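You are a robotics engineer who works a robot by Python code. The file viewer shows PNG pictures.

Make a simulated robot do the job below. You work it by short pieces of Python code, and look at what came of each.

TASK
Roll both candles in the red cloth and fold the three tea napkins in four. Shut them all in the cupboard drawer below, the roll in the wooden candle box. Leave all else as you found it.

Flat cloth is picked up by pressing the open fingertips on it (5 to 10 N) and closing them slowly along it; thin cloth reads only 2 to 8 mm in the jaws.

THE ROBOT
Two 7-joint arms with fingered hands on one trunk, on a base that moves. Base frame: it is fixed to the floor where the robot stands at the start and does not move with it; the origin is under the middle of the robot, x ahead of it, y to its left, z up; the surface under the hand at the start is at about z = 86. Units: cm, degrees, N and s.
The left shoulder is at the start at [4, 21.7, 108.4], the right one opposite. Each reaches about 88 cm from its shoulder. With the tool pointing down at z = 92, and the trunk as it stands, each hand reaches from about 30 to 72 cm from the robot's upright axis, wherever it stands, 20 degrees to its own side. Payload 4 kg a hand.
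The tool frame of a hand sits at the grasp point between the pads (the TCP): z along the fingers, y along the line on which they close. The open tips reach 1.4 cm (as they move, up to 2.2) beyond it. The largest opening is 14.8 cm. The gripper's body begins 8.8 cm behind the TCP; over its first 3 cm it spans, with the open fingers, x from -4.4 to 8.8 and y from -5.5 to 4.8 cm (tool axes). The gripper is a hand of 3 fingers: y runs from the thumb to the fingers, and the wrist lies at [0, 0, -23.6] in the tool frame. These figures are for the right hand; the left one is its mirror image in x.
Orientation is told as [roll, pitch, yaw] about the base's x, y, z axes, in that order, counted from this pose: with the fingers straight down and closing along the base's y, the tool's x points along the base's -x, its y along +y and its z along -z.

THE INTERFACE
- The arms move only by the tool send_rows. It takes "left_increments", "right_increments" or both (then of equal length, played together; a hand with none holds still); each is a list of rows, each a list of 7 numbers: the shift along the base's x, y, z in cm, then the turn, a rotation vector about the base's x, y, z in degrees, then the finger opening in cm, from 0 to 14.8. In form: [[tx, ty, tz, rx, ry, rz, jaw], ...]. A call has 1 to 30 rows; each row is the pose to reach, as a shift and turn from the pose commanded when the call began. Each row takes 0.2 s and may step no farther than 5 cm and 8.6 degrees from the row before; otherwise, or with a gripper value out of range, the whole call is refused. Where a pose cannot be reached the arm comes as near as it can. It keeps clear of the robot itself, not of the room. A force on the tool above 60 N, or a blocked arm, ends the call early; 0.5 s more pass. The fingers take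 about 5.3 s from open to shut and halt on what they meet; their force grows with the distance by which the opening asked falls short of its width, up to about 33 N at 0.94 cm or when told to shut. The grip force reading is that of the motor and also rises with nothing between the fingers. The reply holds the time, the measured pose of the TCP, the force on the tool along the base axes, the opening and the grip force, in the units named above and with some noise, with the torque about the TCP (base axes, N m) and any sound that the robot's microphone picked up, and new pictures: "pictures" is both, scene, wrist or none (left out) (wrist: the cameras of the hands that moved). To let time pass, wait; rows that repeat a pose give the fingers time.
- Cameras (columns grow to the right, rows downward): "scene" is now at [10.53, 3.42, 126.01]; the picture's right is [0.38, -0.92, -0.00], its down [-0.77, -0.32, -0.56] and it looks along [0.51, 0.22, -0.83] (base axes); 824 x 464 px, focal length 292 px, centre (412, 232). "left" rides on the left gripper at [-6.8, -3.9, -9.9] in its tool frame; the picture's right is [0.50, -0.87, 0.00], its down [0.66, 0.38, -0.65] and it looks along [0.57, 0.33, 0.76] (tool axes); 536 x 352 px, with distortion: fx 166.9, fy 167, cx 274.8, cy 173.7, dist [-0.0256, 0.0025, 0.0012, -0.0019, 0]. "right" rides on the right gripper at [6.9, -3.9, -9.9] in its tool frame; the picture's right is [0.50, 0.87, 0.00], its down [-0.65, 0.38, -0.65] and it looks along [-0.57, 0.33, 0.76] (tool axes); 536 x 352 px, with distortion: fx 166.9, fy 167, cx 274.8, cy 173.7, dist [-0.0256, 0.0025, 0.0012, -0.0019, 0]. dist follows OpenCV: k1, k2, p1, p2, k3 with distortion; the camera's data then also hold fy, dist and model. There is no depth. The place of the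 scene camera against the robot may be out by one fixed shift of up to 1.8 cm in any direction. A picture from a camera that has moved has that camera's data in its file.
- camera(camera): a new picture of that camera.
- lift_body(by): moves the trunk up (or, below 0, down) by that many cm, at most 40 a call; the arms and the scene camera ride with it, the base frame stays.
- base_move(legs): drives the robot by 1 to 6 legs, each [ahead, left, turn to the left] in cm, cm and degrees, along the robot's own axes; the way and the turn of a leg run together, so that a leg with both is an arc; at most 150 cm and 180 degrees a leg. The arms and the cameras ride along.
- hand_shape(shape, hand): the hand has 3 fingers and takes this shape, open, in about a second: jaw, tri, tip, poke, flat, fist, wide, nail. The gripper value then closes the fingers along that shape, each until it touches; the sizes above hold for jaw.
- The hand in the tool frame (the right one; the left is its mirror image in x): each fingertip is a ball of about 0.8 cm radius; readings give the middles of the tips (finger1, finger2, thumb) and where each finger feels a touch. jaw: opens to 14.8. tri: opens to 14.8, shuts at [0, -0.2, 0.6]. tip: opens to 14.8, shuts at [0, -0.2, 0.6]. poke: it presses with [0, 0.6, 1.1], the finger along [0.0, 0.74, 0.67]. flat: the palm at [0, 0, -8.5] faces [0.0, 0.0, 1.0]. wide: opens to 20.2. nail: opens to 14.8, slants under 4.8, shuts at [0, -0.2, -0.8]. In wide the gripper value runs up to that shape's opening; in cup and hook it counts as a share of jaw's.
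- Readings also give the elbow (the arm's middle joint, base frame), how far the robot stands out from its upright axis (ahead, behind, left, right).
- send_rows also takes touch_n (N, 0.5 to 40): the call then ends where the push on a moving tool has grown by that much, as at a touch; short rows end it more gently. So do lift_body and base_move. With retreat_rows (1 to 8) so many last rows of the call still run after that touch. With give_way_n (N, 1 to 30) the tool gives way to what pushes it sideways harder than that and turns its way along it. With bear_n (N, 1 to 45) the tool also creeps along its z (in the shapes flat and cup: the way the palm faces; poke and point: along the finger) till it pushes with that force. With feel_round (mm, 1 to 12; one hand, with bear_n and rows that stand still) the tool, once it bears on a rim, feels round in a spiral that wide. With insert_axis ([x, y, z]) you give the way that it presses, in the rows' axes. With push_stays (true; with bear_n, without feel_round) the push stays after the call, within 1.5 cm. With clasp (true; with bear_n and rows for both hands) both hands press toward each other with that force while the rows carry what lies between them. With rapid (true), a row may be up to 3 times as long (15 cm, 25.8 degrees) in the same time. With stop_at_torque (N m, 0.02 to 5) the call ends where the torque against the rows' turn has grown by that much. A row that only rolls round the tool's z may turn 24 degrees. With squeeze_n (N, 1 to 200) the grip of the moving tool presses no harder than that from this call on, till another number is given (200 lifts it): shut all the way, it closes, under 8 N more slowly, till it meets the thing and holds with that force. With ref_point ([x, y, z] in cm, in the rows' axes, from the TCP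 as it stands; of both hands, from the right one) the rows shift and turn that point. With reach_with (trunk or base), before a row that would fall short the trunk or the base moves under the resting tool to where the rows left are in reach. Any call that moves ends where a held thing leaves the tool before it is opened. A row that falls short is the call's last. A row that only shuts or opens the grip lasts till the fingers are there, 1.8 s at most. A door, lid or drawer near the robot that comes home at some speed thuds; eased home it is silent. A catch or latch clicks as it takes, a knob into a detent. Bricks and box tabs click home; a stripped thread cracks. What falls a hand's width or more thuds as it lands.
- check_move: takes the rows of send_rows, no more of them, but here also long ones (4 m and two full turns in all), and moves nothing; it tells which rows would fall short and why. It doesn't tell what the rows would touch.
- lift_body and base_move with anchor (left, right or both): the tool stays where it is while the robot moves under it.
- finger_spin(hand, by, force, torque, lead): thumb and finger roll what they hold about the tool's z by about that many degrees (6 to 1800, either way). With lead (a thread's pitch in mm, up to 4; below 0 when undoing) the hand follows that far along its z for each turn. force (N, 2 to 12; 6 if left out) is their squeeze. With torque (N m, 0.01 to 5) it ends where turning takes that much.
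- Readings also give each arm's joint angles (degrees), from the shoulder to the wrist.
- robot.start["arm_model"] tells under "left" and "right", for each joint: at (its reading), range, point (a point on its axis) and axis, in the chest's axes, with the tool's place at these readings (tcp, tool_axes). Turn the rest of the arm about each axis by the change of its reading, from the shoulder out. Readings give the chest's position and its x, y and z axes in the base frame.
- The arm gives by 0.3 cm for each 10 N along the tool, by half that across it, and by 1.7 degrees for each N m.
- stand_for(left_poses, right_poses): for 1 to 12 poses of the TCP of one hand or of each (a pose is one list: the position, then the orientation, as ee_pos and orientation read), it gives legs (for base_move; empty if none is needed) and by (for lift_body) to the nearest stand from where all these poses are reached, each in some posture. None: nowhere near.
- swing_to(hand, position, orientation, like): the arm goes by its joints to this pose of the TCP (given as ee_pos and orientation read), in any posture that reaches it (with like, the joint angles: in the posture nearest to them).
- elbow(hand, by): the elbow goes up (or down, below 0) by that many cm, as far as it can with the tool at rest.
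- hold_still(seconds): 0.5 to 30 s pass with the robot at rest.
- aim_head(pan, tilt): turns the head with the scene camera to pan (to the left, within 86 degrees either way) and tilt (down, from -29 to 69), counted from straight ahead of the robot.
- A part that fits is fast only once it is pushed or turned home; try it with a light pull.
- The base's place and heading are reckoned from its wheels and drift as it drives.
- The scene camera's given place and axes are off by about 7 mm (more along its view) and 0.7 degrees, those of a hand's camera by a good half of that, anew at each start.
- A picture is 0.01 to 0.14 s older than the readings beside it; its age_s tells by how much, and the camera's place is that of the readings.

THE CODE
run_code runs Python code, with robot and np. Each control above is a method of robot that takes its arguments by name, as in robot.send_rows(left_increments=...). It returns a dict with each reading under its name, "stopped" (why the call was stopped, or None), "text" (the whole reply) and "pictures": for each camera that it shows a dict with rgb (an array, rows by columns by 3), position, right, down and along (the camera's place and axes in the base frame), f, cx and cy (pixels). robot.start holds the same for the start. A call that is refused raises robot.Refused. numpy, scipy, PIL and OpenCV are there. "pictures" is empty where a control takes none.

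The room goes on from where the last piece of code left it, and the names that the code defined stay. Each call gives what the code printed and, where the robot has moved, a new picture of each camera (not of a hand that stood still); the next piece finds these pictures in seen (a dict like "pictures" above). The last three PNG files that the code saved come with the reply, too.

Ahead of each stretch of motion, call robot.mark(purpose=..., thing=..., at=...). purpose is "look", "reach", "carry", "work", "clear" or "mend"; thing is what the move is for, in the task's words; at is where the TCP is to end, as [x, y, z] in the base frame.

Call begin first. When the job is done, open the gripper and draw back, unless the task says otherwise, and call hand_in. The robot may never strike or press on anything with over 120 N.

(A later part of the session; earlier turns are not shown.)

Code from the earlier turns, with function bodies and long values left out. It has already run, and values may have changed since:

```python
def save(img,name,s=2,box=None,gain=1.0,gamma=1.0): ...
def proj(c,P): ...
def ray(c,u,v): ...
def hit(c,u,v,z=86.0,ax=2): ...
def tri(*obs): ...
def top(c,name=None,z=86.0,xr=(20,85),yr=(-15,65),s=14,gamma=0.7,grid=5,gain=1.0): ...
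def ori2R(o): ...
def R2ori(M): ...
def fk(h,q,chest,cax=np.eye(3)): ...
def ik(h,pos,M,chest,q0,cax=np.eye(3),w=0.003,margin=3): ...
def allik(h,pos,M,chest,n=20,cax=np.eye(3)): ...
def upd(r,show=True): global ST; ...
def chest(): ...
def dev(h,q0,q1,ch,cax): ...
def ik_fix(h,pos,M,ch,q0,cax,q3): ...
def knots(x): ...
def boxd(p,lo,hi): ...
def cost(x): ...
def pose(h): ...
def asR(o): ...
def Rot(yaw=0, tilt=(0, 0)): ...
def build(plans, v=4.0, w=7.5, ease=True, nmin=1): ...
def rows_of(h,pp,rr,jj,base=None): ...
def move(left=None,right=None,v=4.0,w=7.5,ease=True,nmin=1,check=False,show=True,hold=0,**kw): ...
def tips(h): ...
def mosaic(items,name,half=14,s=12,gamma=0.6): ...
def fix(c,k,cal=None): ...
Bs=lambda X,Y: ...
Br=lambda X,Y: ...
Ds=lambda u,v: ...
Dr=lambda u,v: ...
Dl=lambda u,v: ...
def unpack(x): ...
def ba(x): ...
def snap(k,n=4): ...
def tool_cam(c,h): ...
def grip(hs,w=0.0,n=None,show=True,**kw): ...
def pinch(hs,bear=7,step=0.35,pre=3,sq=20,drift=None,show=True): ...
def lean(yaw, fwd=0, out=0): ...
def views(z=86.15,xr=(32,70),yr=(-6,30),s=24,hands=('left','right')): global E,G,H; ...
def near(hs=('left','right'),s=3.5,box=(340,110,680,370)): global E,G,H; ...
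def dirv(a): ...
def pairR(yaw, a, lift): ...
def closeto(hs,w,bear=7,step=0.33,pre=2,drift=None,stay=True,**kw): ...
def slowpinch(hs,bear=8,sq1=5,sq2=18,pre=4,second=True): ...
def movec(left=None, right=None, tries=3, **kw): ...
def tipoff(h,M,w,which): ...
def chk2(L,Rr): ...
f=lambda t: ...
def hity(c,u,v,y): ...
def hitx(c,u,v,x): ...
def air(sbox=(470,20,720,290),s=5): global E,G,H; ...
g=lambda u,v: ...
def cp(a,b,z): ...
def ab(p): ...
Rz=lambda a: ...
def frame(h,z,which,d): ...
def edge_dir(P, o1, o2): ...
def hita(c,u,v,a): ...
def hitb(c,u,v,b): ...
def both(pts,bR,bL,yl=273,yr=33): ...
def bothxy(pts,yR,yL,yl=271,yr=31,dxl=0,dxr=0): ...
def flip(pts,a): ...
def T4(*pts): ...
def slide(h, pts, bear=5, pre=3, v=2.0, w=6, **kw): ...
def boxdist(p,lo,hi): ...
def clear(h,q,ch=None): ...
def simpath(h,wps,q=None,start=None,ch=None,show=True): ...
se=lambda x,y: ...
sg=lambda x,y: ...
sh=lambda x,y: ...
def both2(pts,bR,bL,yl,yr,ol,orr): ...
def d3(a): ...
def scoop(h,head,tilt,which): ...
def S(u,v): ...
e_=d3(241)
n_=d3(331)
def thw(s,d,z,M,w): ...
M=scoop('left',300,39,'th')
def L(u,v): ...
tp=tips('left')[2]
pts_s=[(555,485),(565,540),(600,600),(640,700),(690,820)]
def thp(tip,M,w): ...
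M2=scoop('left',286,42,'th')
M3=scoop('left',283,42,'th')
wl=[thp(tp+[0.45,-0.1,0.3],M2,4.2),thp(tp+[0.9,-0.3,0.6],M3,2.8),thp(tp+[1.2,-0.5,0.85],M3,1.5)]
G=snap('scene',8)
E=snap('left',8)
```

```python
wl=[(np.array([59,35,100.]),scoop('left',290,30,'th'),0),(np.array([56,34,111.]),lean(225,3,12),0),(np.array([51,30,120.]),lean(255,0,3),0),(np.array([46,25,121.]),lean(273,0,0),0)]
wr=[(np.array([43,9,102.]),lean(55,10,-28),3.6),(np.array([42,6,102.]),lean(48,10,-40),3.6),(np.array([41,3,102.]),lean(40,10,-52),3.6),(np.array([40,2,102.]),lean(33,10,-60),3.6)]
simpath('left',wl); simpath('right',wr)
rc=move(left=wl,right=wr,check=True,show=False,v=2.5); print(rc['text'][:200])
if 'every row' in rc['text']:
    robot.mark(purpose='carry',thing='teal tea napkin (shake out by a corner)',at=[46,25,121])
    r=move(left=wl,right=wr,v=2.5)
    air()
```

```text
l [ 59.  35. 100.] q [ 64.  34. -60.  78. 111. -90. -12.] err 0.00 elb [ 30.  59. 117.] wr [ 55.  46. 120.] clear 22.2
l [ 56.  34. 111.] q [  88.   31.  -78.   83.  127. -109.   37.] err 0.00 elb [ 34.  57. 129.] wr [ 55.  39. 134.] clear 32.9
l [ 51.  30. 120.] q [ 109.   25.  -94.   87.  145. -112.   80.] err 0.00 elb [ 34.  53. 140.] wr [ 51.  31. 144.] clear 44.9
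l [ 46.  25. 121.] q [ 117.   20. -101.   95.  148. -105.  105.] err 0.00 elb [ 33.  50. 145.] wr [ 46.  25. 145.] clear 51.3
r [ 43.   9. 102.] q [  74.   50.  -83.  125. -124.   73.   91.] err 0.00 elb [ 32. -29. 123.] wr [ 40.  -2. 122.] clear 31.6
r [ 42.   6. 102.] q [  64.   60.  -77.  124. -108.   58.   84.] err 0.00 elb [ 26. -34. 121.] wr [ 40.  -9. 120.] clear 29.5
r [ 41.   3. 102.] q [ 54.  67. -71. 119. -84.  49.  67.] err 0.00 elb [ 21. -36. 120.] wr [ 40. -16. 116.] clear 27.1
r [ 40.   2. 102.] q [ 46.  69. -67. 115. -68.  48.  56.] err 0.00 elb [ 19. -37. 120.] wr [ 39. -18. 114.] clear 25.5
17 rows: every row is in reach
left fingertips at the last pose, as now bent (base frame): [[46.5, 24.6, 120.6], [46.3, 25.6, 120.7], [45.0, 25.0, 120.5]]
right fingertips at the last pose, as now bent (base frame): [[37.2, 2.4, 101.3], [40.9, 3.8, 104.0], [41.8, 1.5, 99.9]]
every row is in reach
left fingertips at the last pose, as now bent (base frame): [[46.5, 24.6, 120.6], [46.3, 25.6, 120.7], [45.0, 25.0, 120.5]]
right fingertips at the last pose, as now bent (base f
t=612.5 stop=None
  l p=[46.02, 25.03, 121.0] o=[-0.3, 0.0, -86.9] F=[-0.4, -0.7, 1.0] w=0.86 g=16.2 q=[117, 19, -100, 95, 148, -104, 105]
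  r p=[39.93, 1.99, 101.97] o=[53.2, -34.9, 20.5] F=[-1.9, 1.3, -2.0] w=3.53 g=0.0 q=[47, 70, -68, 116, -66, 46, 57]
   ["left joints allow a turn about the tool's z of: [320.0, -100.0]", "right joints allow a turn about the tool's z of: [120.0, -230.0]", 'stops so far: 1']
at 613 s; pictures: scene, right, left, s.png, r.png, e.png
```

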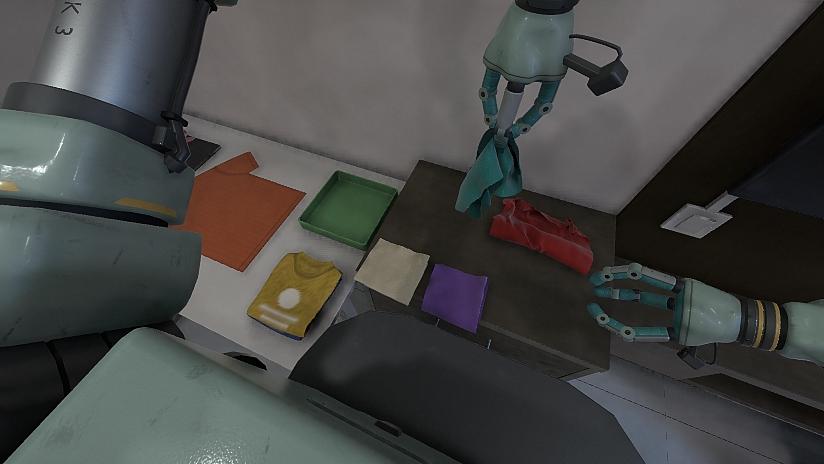

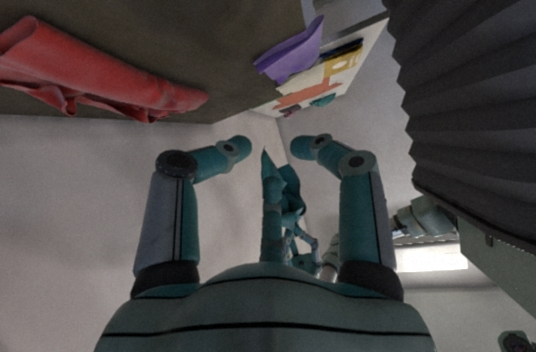

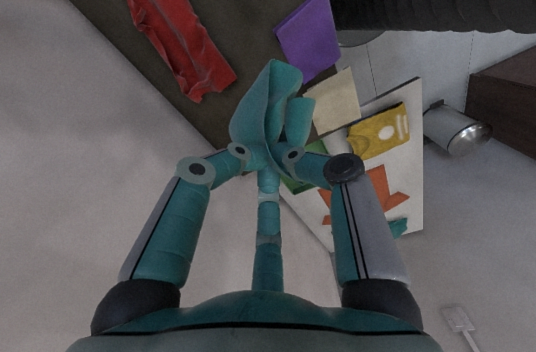

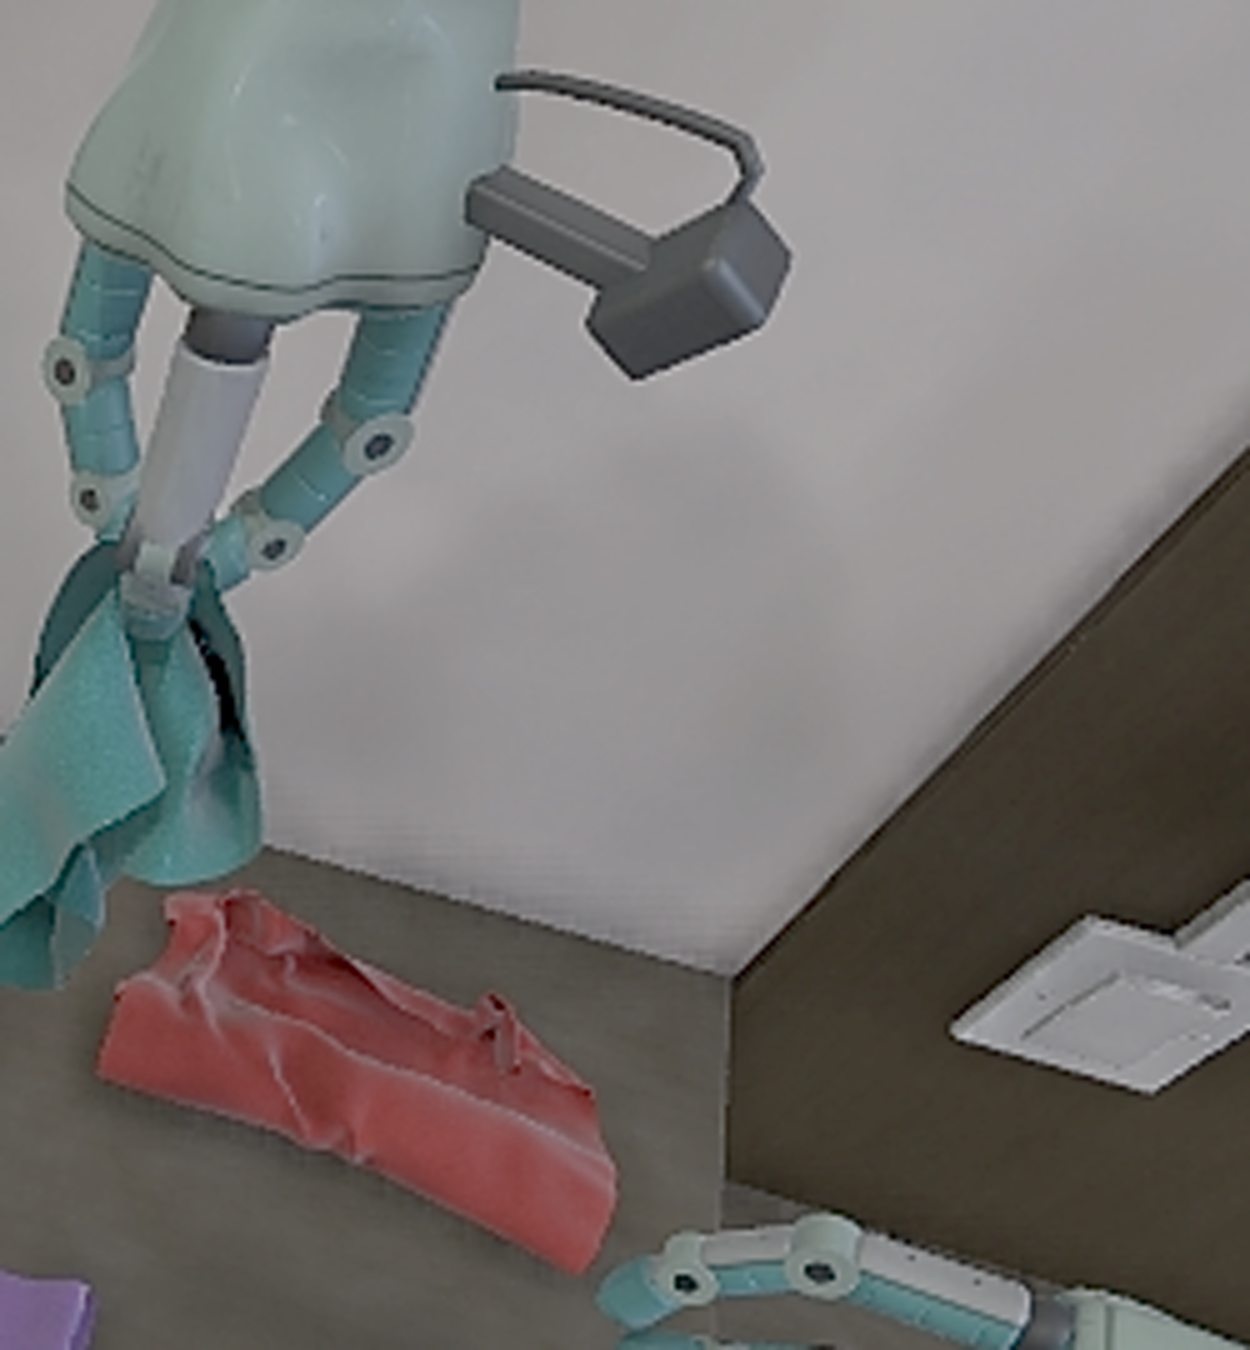

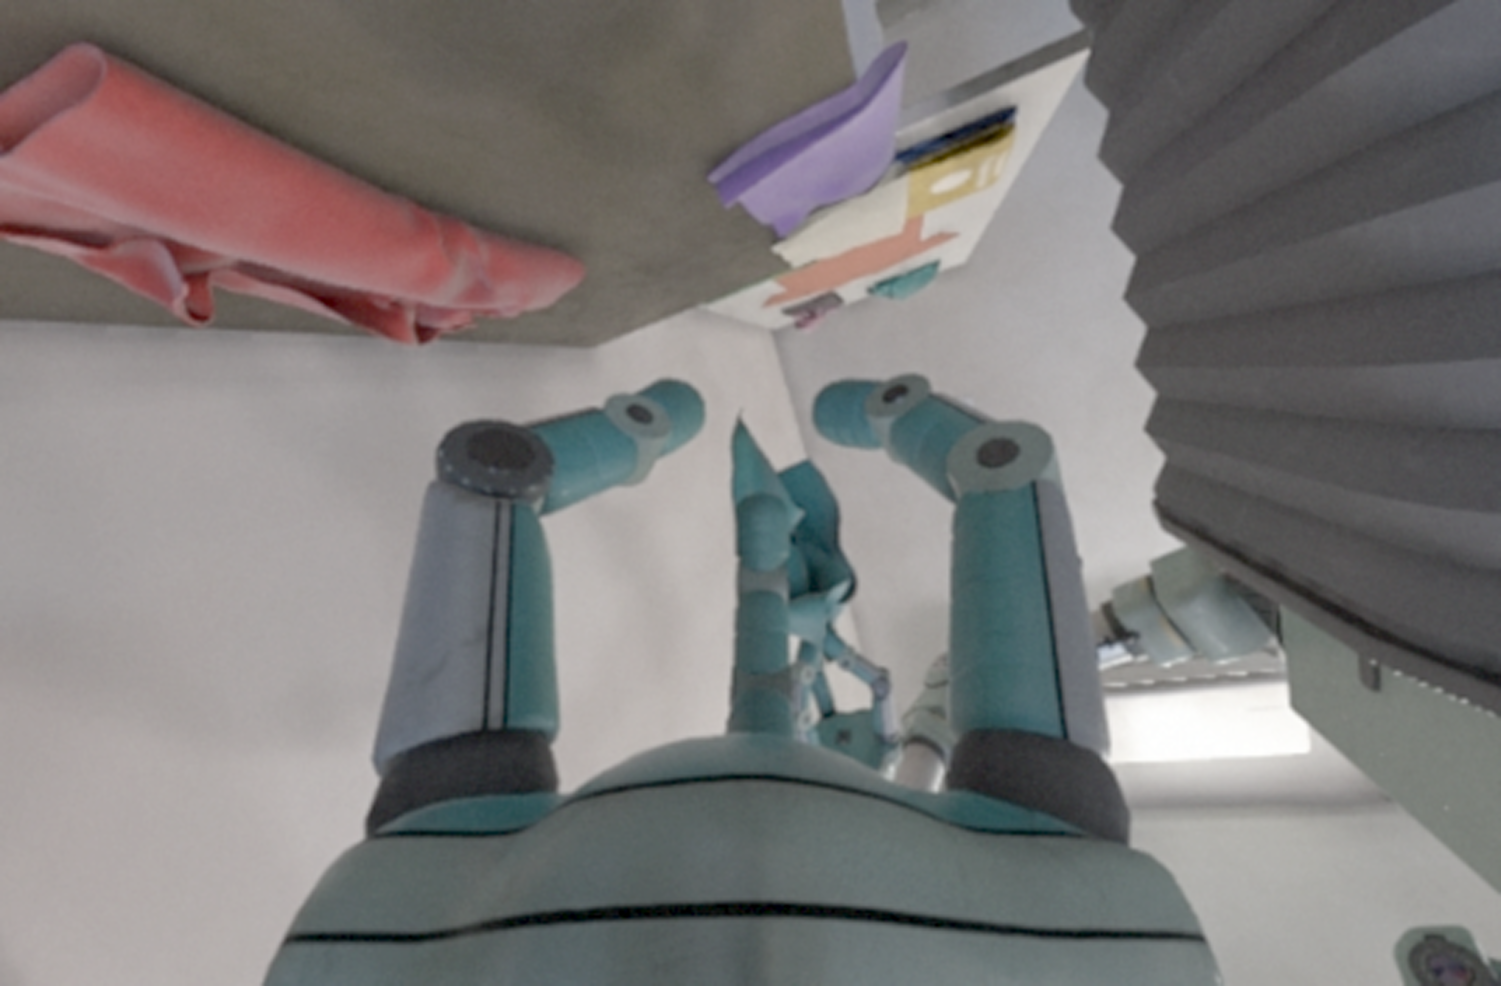

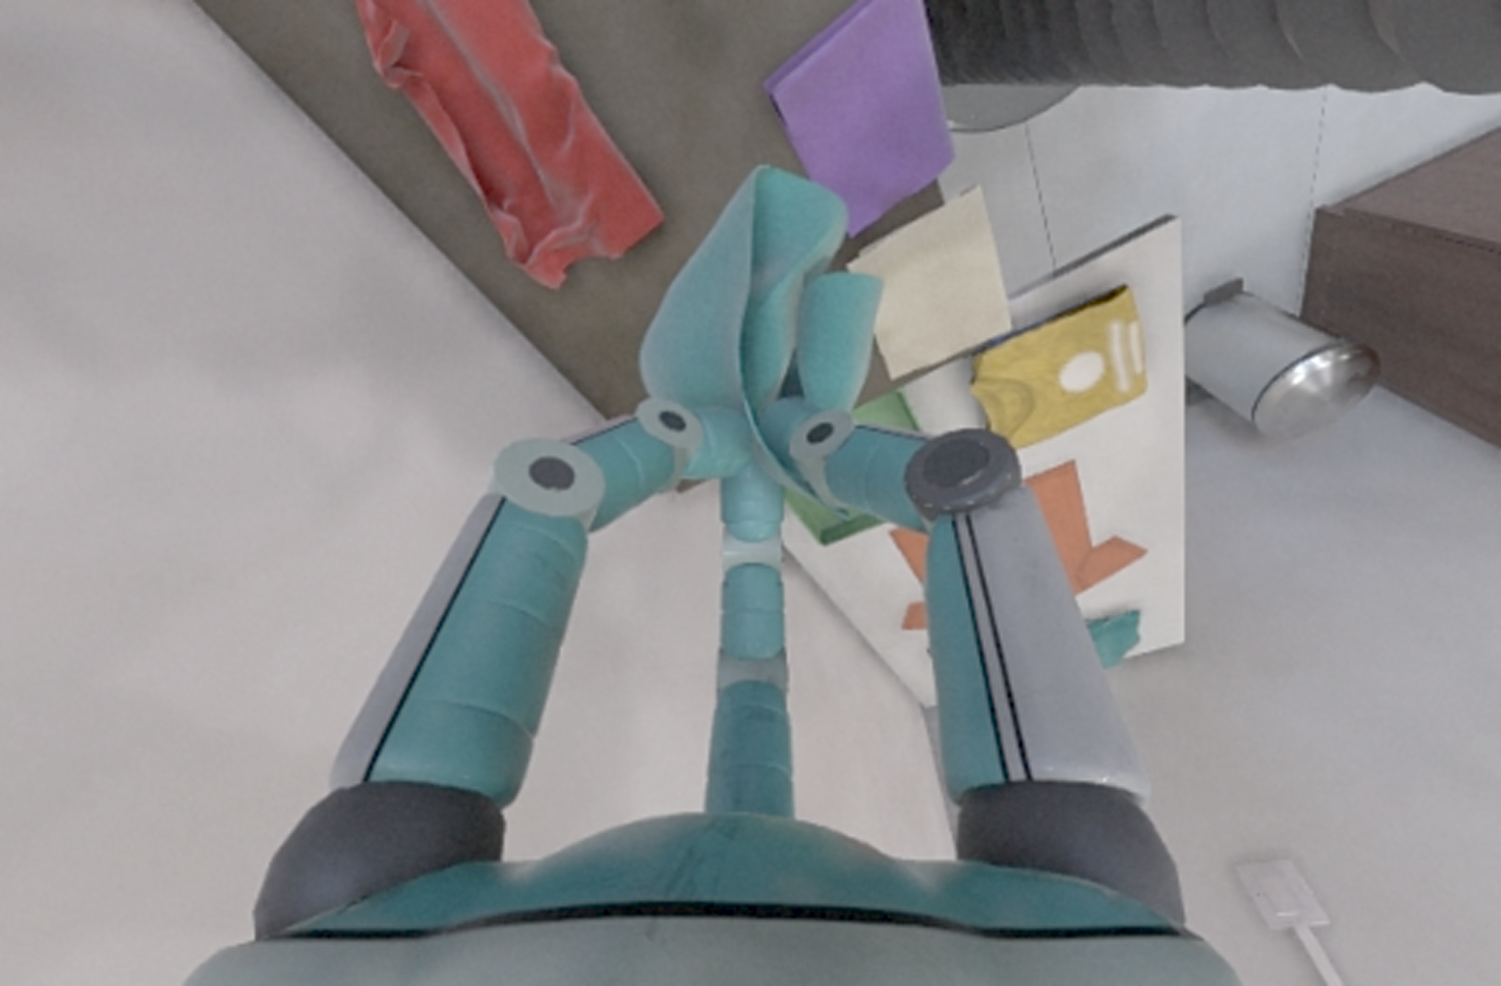

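```python
G=snap('scene',8); H=snap('right',8); E=snap('left',8)
save(G['rgb'],'s.png',s=10,box=(440,115,550,230),gain=1.8)
save(H['rgb'],'r.png',s=10,box=(235,135,335,260),gain=2.0)
save(E['rgb'],'e.png',s=8,box=(210,45,340,200),gain=1.6)
```

```text
at 613 s; pictures: s.png, r.png, e.png
```

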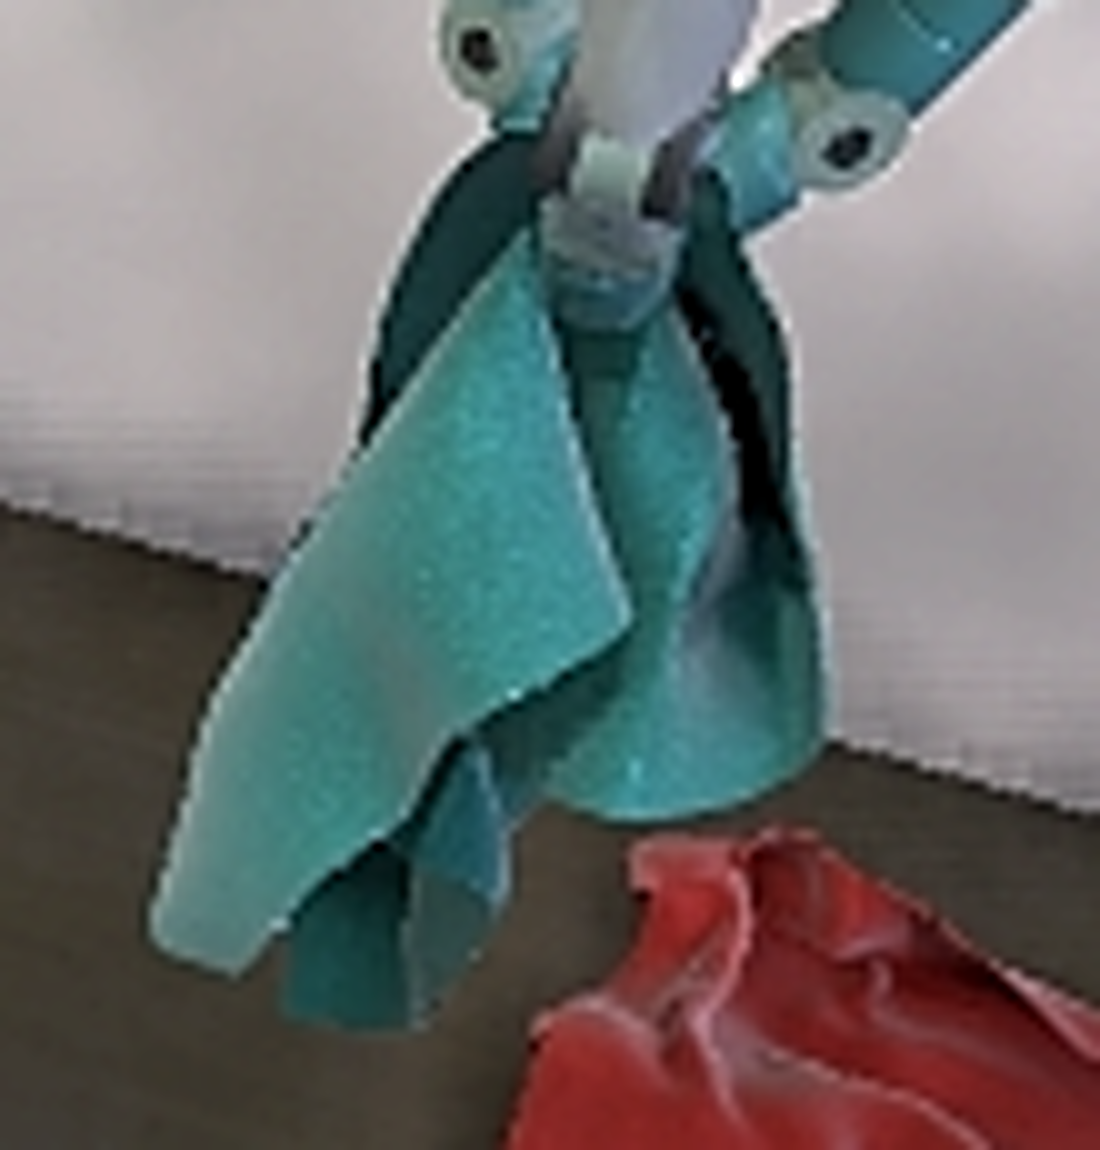

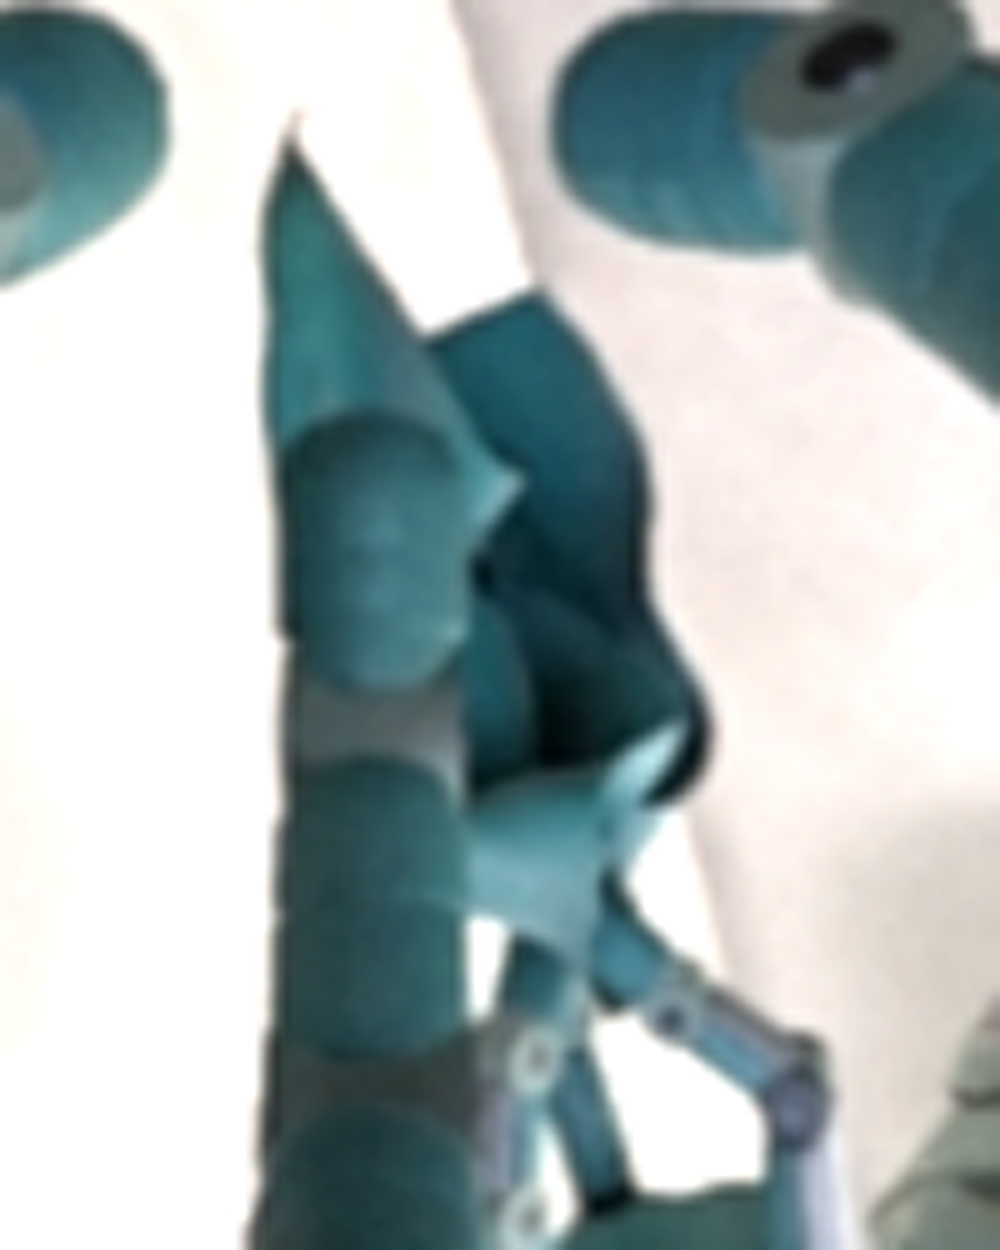

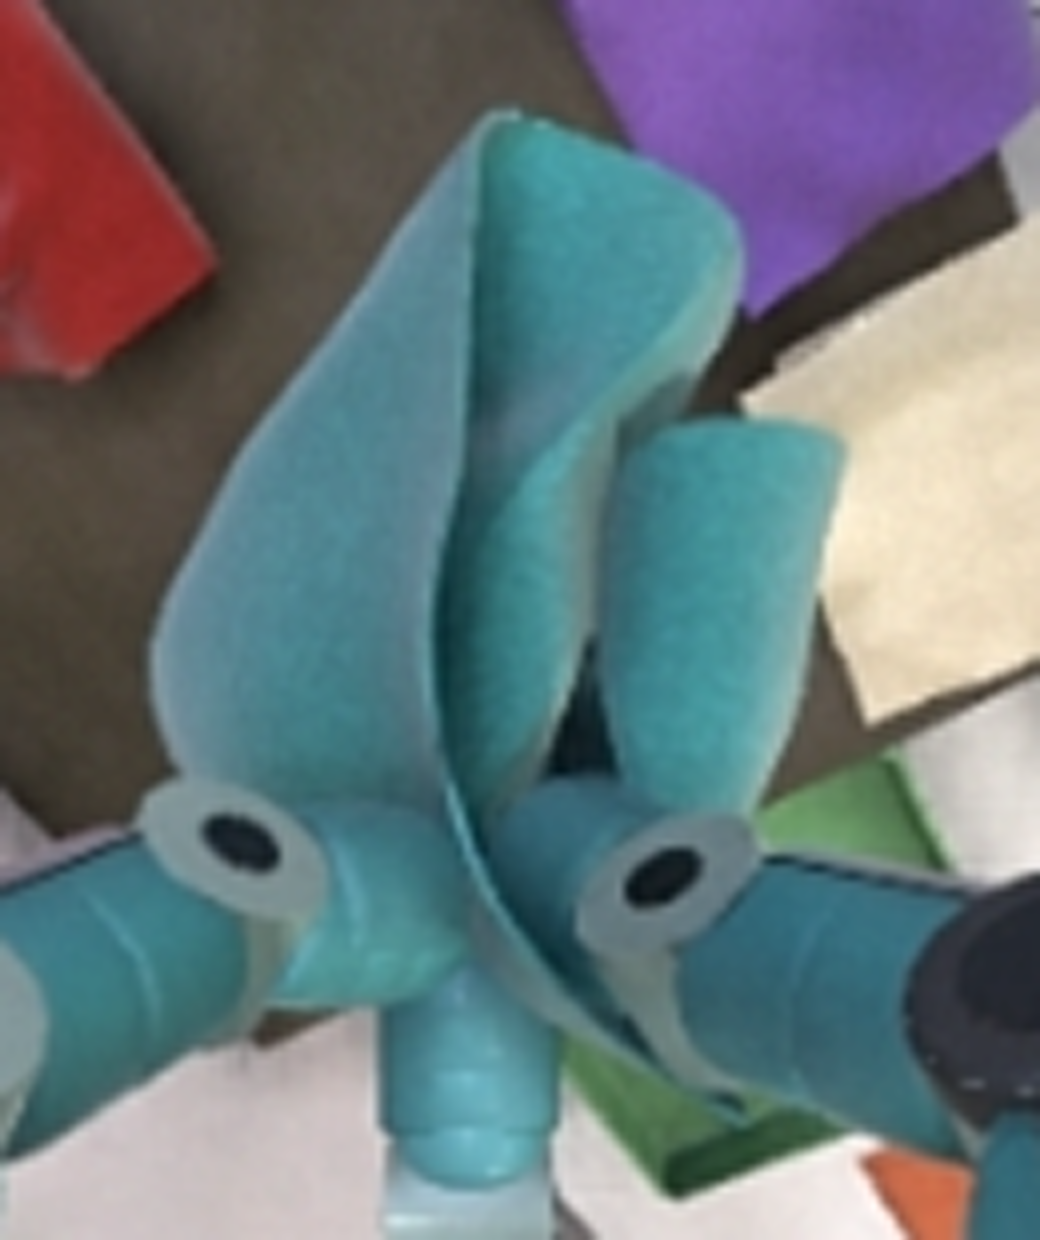

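```python
from PIL import Image, ImageDraw
def epi(c1,pts,c2,box,s,name,gain=1.8,tr=(8,50)):
    im=np.clip(c2['rgb'].astype(float)*gain,0,255).astype(np.uint8)
    I=Image.fromarray(im).crop(box); I=I.resize((I.width*s,I.height*s),Image.BICUBIC); D=ImageDraw.Draw(I)
    cols=['red','yellow','magenta','white','orange','blue']
    for k,(u,v) in enumerate(pts):
        d=ray(c1,u,v); d=d/np.linalg.norm(d)
        Ps=[c1['position']+t*d for t in np.arange(tr[0],tr[1],1.0)]
        q=[np.array(proj(c2,P)).ravel()[:2] for P in Ps]
        q=[((a-box[0])*s,(b-box[1])*s) for a,b in q]
        D.line(q,fill=cols[k],width=1)
        for P,x in list(zip(Ps,q))[::2]:
            D.text(x,'%.0f'%np.linalg.norm(P-pose('left')[0]),fill=cols[k])
    I.save(name)
def R_(u,v): return (235+u/10,135+v/10)
print(ray(H,*R_(292,130)))
epi(H,[R_(292,135),R_(522,482),R_(540,290),R_(688,722)],G,(440,115,550,230),10,'s.png',tr=(15,55))
```

```text
[ 0.27074184  0.96265001 -0.00195277]
at 613 s; pictures: s.png
```

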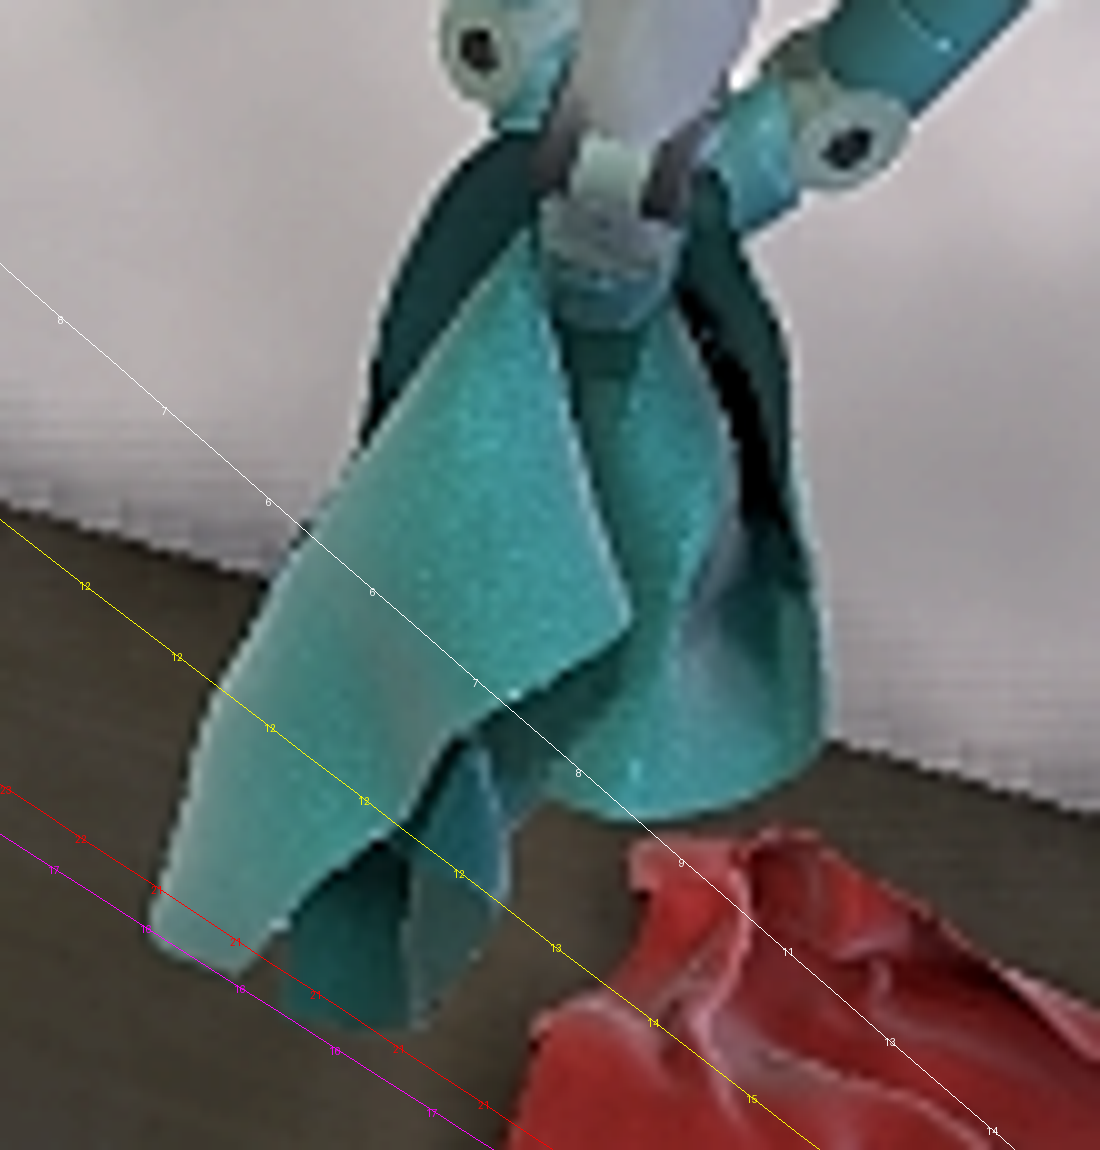

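```python
def S(u,v): return (G,440+u/10,115+v/10)
def R(u,v): return (H,235+u/10,135+v/10)
for s in [(410,1030),(370,1030),(282,985),(425,1025)]:
    print(s,tri(S(*s),R(292,135)))
print('yellow',tri(S(505,895),R(522,482)))
print('mag',tri(S(235,975),R(540,290)),tri(S(150,935),R(540,290)))
def upz(head,el): return d3(head)*np.cos(np.radians(el))+np.array([0,0,np.sin(np.radians(el))])
for el in (35,50,60):
  for head in (60,90):
    z=upz(head,el); M=frame('right',z,'f1',np.array([-1,0,0.]))
    print(el,head); simpath('right',[(np.array([42,8,106.]),frame('right',upz(head,0),'f1',np.array([-1,0,0.])),3.6),(np.array([45,20,114.])-6*z,M,3.6),(np.array([45,20,114.]),M,3.6)])
simpath('left',[(np.array([45,22,133.]),lean(273,0,0),0)])
```

```text
(410, 1030) (array([ 46.67,  24.65, 100.47]), array([0.2, 0.2]))
(370, 1030) (array([ 46.68,  25.33, 100.34]), array([0.01, 0.01]))
(282, 985) (array([ 47.14,  27.27, 100.28]), array([0.12, 0.12]))
(425, 1025) (array([ 46.71,  24.44, 100.54]), array([0.32, 0.32]))
yellow (array([ 43.61,  23.51, 108.87]), array([0.08, 0.08]))
mag (array([ 42.71,  27.43, 105.46]), array([0.07, 0.07])) (array([ 42.89,  29.09, 105.62]), array([0.04, 0.04]))
35 60
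Traceback (most recent call last):
  File "code211", line 11, in <module>
    print(el,head); simpath('right',[(np.array([42,8,106.]),frame('right',upz(head,0),'f1',np.array([-1,0,0.])),3.6),(np.array([45,20,114.])-6*z,M,3.6),(np.array([45,20,114.]),M,3.6)])
                    ~~~~~~~^^^^^^^^^^^^^^^^^^^^^^^^^^^^^^^^^^^^^^^^^^^^^^^^^^^^^^^^^^^^^^^^^^^^^^^^^^^^^^^^^^^^^^^^^^^^^^^^^^^^^^^^^^^^^^^^^^^^^^^^^^^^^^^^^^^^^^^^^^^^^^^^^^^^^^^^^^^^^
  File "code152", line 4, in simpath
    q=np.array(ST[h+'_joint angles'] if q is None else q,float); p0,M0=pose(h) if start is None else start
                                                                       ~~~~^^^
  File "code16", line 5, in pose
    def pose(h): return np.array(ST[h+'_ee_pos'],float),ori2R(ST[h+'_orientation'])
                                                        ~~~~~^^^^^^^^^^^^^^^^^^^^^^
  File "code4", line 4, in ori2R
    def ori2R(o): return R.from_euler('xyz',o,degrees=True).as_matrix()@R0
                         ^^^^^^^^^^^^
AttributeError: 'function' object has no attribute 'from_euler'
at 613 s; pictures: none, as the robot has not moved
```

```python
from scipy.spatial.transform import Rotation as R
def HH(u,v): return (H,235+u/10,135+v/10)
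# make sure no other helper global was shadowed
import types
used=set()
for k,f in list(globals().items()):
    if isinstance(f,types.FunctionType):
        used|={(n,k) for n in f.__code__.co_names if n in ('S','L','M','V','U','P','T1','T2','T3','A2','tp','e_','n_','TC','p','r','o','yaw','wl','wr','wp','rc','am','j','t','best','er','res','s','i','l','h','z','el','head','B1','PL','PR','nm','u','v','a','b','c','d','k','f','n')}
print(sorted(used))
print(pose('right')[0])
for el in (35,50,60):
  for head in (60,90):
    z=upz(head,el); M=frame('right',z,'f1',np.array([-1,0,0.]))
    print(el,head); simpath('right',[(np.array([42,8,106.]),frame('right',upz(head,0),'f1',np.array([-1,0,0.])),3.6),(np.array([45,20,114.])-6*z,M,3.6),(np.array([45,20,114.]),M,3.6)])
simpath('left',[(np.array([45,22,133.]),lean(273,0,0),0)])
```

```text
[('TC', 'thw'), ('U', 'ab'), ('U', 'boxdist'), ('U', 'cp'), ('U', 'hita'), ('U', 'lean'), ('V', 'ab'), ('V', 'boxdist'), ('V', 'cp'), ('V', 'hitb'), ('V', 'lean'), ('e_', 'thw'), ('n_', 'thw')]
[ 39.93   1.99 101.97]
35 60
r [ 42.   8. 106.] q [  9.  57. -40. 126. -39.   6.  53.] err 0.00 elb [ 13. -34. 108.] wr [ 30. -12. 106.] clear 20.0
r [ 42.5  15.7 110.6] q [  1.  19. -25. 109. -34.  40.  31.] err 0.00 elb [  9. -15.  94.] wr [33. -1. 97.] clear 11.0
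r [ 45.  20. 114.] q [  8.  15. -29. 109. -34.  30.  36.] err 0.00 elb [ 13. -13.  95.] wr [ 35.   3. 100.] clear 11.8
35 90
r [ 42.   8. 106.] q [ 32.  55. -54. 103. -40.  55.  36.] err 0.00 elb [ 20. -33. 111.] wr [ 42. -16. 106.] clear 20.0
r [ 45.   15.1 110.6] q [ 26.  29. -44.  86. -29.  72.  13.] err 0.00 elb [ 22. -20. 101.] wr [45. -4. 97.] clear 10.9
r [ 45.  20. 114.] q [ 28.  25. -45.  91. -28.  61.  19.] err 0.00 elb [ 24. -17. 101.] wr [ 45.   1. 100.] clear 12.1
50 60
r [ 42.   8. 106.] q [  9.  57. -40. 126. -39.   6.  53.] err 0.00 elb [ 13. -34. 108.] wr [ 30. -12. 106.] clear 20.0
r [ 43.1  16.7 109.4] q [  4.   9. -24.  91. -32.  65.  16.] err 0.00 elb [11. -9. 93.] wr [35.  4. 91.] clear 5.2
r [ 45.  20. 114.] q [  9.   6. -26.  95. -31.  54.  22.] err 0.00 elb [13. -7. 94.] wr [37.  7. 96.] clear 6.6
50 90
r [ 42.   8. 106.] q [ 32.  55. -54. 103. -40.  55.  36.] err 0.00 elb [ 20. -33. 111.] wr [ 42. -16. 106.] clear 20.0
r [ 45.   16.1 109.4] q [ 24.  18. -42.  73. -30.  90.  -0.] err 0.00 elb [ 22. -13.  98.] wr [45.  1. 91.] clear 5.2
r [ 45.  20. 114.] q [ 26.  16. -42.  81. -26.  77.   6.] err 0.00 elb [ 23. -12.  98.] wr [45.  5. 96.] clear 6.8
60 60
r [ 42.   8. 106.] q [  9.  57. -40. 126. -39.   6.  53.] err 0.00 elb [ 13. -34. 108.] wr [ 30. -12. 106.] clear 20.0
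r [ 43.5  17.4 108.8] q [  9.   4. -25.  79. -33.  82.   7.] err 0.00 elb [13. -5. 94.] wr [38.  7. 88.] clear 2.3
r [ 45.  20. 114.] q [ 11.   1. -26.  85. -31.  70.  13.] err 0.00 elb [15. -4. 94.] wr [39. 10. 94.] clear 4.0
60 90
r [ 42.   8. 106.] q [ 32.  55. -54. 103. -40.  55.  36.] err 0.00 elb [ 20. -33. 111.] wr [ 42. -16. 106.] clear 20.0
r [ 45.   17.  108.8] q [ 25.  11. -42.  62. -32. 104.  -9.] err 0.00 elb [23. -9. 97.] wr [45.  5. 88.] clear 2.3
r [ 45.  20. 114.] q [ 25.  10. -41.  73. -26.  88.  -2.] err 0.00 elb [23. -8. 98.] wr [45.  8. 94.] clear 4.0
l [ 45.  22. 133.] q [ 123.   15.  -90.   85.  161. -122.  114.] err 1.82 elb [ 32.  47. 149.] wr [ 44.  22. 156.] clear 52.8
at 613 s; pictures: none, as the robot has not moved
```

```python
for f_,o_ in [(0,0),(10,0),(0,10),(10,10),(-8,0)]:
    wl=[(np.array([46,24,131.]),lean(273,f_,o_),0)]
    print(f_,o_); simpath('left',wl)
    rc=move(left=wl,check=True,show=False); print('   ',rc['text'][:90].replace('\n',' '))
z=upz(85,22); M=frame('right',z,'f1',np.array([-1,0,0.]))
wr=[(np.array([45,15,108.5]),M,3.6)]
simpath('right',wr)
rc=move(right=wr,check=True,show=False); print('   ',rc['text'][:90].replace('\n',' '))
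```

```text
0 0
l [ 46.  24. 131.] q [ 122.   17.  -92.   84.  161. -122.  111.] err 0.72 elb [ 32.  48. 148.] wr [ 46.  24. 154.] clear 52.8
5 rows: every row is in reach
left fingertips at the last pose, as now bent (base frame): [[46.4, 23.5, 130.6], [46.3, 24.6, 130.7], [45.0, 23.9, 130.5]]
    every row is in reach left fingertips at the last pose, as now bent (base frame): [[46.4, 
10 0
l [ 46.  24. 131.] q [ 128.   18.  -98.   93.  152. -109.  107.] err 0.00 elb [ 30.  49. 151.] wr [ 42.  24. 154.] clear 52.9
5 rows: every row is in reach
left fingertips at the last pose, as now bent (base frame): [[46.4, 23.5, 130.6], [46.4, 24.6, 130.7], [45.1, 23.9, 130.3]]
    every row is in reach left fingertips at the last pose, as now bent (base frame): [[46.4, 
0 10
l [ 46.  24. 131.] q [ 123.   22.  -95.   87.  160. -109.  101.] err 0.00 elb [ 31.  51. 148.] wr [ 46.  28. 154.] clear 52.6
5 rows: every row is in reach
left fingertips at the last pose, as now bent (base frame): [[46.4, 23.5, 130.7], [46.3, 24.6, 130.6], [45.0, 23.9, 130.5]]
    every row is in reach left fingertips at the last pose, as now bent (base frame): [[46.4, 
10 10
l [ 46.  24. 131.] q [ 124.   25.  -93.   97.  148. -102.  104.] err 0.00 elb [ 30.  53. 149.] wr [ 42.  28. 154.] clear 52.7
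5 rows: every row is in reach
left fingertips at the last pose, as now bent (base frame): [[46.4, 23.5, 130.7], [46.4, 24.6, 130.6], [45.1, 23.9, 130.3]]
    every row is in reach left fingertips at the last pose, as now bent (base frame): [[46.4, 
-8 0
l [ 46.  24. 131.] q [ 118.   17.  -90.   84.  161. -123.  111.] err 3.99 elb [ 33.  48. 146.] wr [ 47.  25. 152.] clear 52.4
5 rows: left hand would fall short: row 4, 5 (row 4: joint 5 at its end (1 is at the shoulder); short by 2.3 cm and 2.0 degrees; another posture of the arm reaches the last pose; with reach_with the robot looks for a place from which the rows are in reach)
left fingertips at the last pose, as now bent (base frame): [[46.3, 23.5, 130.5], [46.3, 24.6, 130.6], [44.9, 23.9, 130.6]]
    left hand would fall short: row 4, 5 (row 4: joint 5 at its end (1 is at the shoulder); sh
r [ 45.   15.  108.5] q [ 25.  36. -45.  95. -32.  56.  24.] err 0.00 elb [ 21. -24. 102.] wr [ 43.  -7. 100.] clear 13.6
9 rows: every row is in reach
right fingertips at the last pose, as now bent (base frame): [[42.6, 15.8, 108.8], [46.4, 14.7, 110.8], [46.4, 16.4, 106.6]]
    every row is in reach right fingertips at the last pose, as now bent (base frame): [[42.6,
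at 613 s; pictures: scene
```

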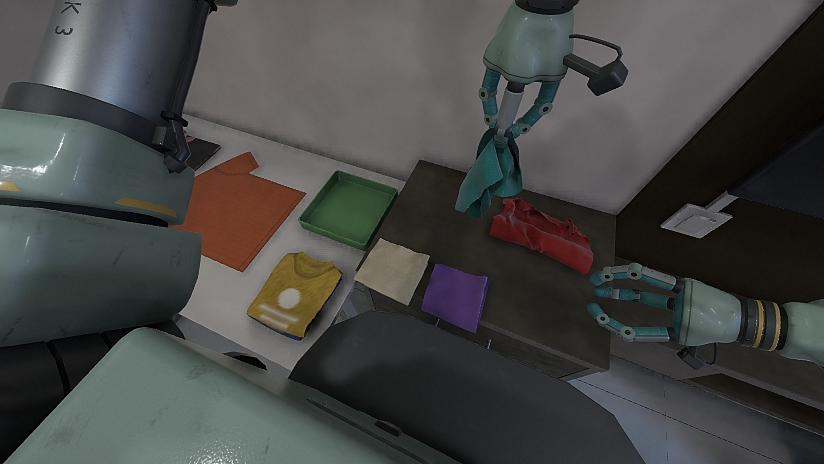

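```python
wl=[(np.array([44,24,133.]),lean(273,7,0),0)]
z=upz(85,25); M=frame('right',z,'f1',np.array([-1,0,0.]))
wr=[(np.array([43.5,16.5,109.5]),M,3.6)]
simpath('left',wl); simpath('right',wr)
rc=move(left=wl,right=wr,check=True,show=False,v=2.2,w=6); print('   ',rc['text'][:90].replace('\n',' '))
if 'every row' in rc['text']:
    robot.mark(purpose='reach',thing='teal tea napkin (free corner)',at=[44.5,24,114])
    r=move(left=wl,right=wr,v=2.2,w=6)
    G=snap('scene',8); H=snap('right',8); E=snap('left',8)
    save(G['rgb'],'s.png',s=6,box=(440,0,640,210),gain=1.6)
    save(H['rgb'],'r.png',s=6,box=(180,70,380,280),gain=1.7)
    save(E['rgb'],'e.png',s=5,box=(170,30,380,220),gain=1.5)
```

```text
l [ 44.  24. 133.] q [ 131.   18.  -99.   92.  159. -112.  107.] err 0.00 elb [ 29.  49. 153.] wr [ 41.  24. 156.] clear 52.8
r [ 43.5  16.5 109.5] q [ 22.  34. -44.  98. -31.  54.  24.] err 0.00 elb [ 20. -23. 101.] wr [ 42.  -5. 100.] clear 13.3
11 rows: every row is in reach
left fingertips at the last pose, as now bent (base frame): [[44.4, 23.5, 132.6], [44.4, 24.6, 132.7], [43.0, 23.9, 132.3]]
right fingertips at the last pose, as now bent (base frame): [[41.1, 17.3, 109.8], [44.9, 16.0, 111.8], [44.9, 18.0, 107.6]]
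    every row is in reach left fingertips at the last pose, as now bent (base frame): [[44.4, 
t=616.1 stop=None
  l p=[43.97, 23.96, 132.99] o=[6.8, 0.2, -87.0] F=[0.7, -0.3, -1.0] w=0.86 g=16.0 q=[131, 17, -98, 92, 159, -112, 108]
  r p=[43.47, 16.6, 109.51] o=[117.7, -25.3, -17.7] F=[-3.4, 3.6, -1.2] w=3.53 g=0.1 q=[22, 35, -44, 98, -28, 52, 22]
   ["left joints allow a turn about the tool's z of: [300.0, -80.0]", "right joints allow a turn about the tool's z of: [230.0, -220.0]", 'stops so far: 1']
at 616 s; pictures: scene, right, left, s.png, r.png, e.png
```

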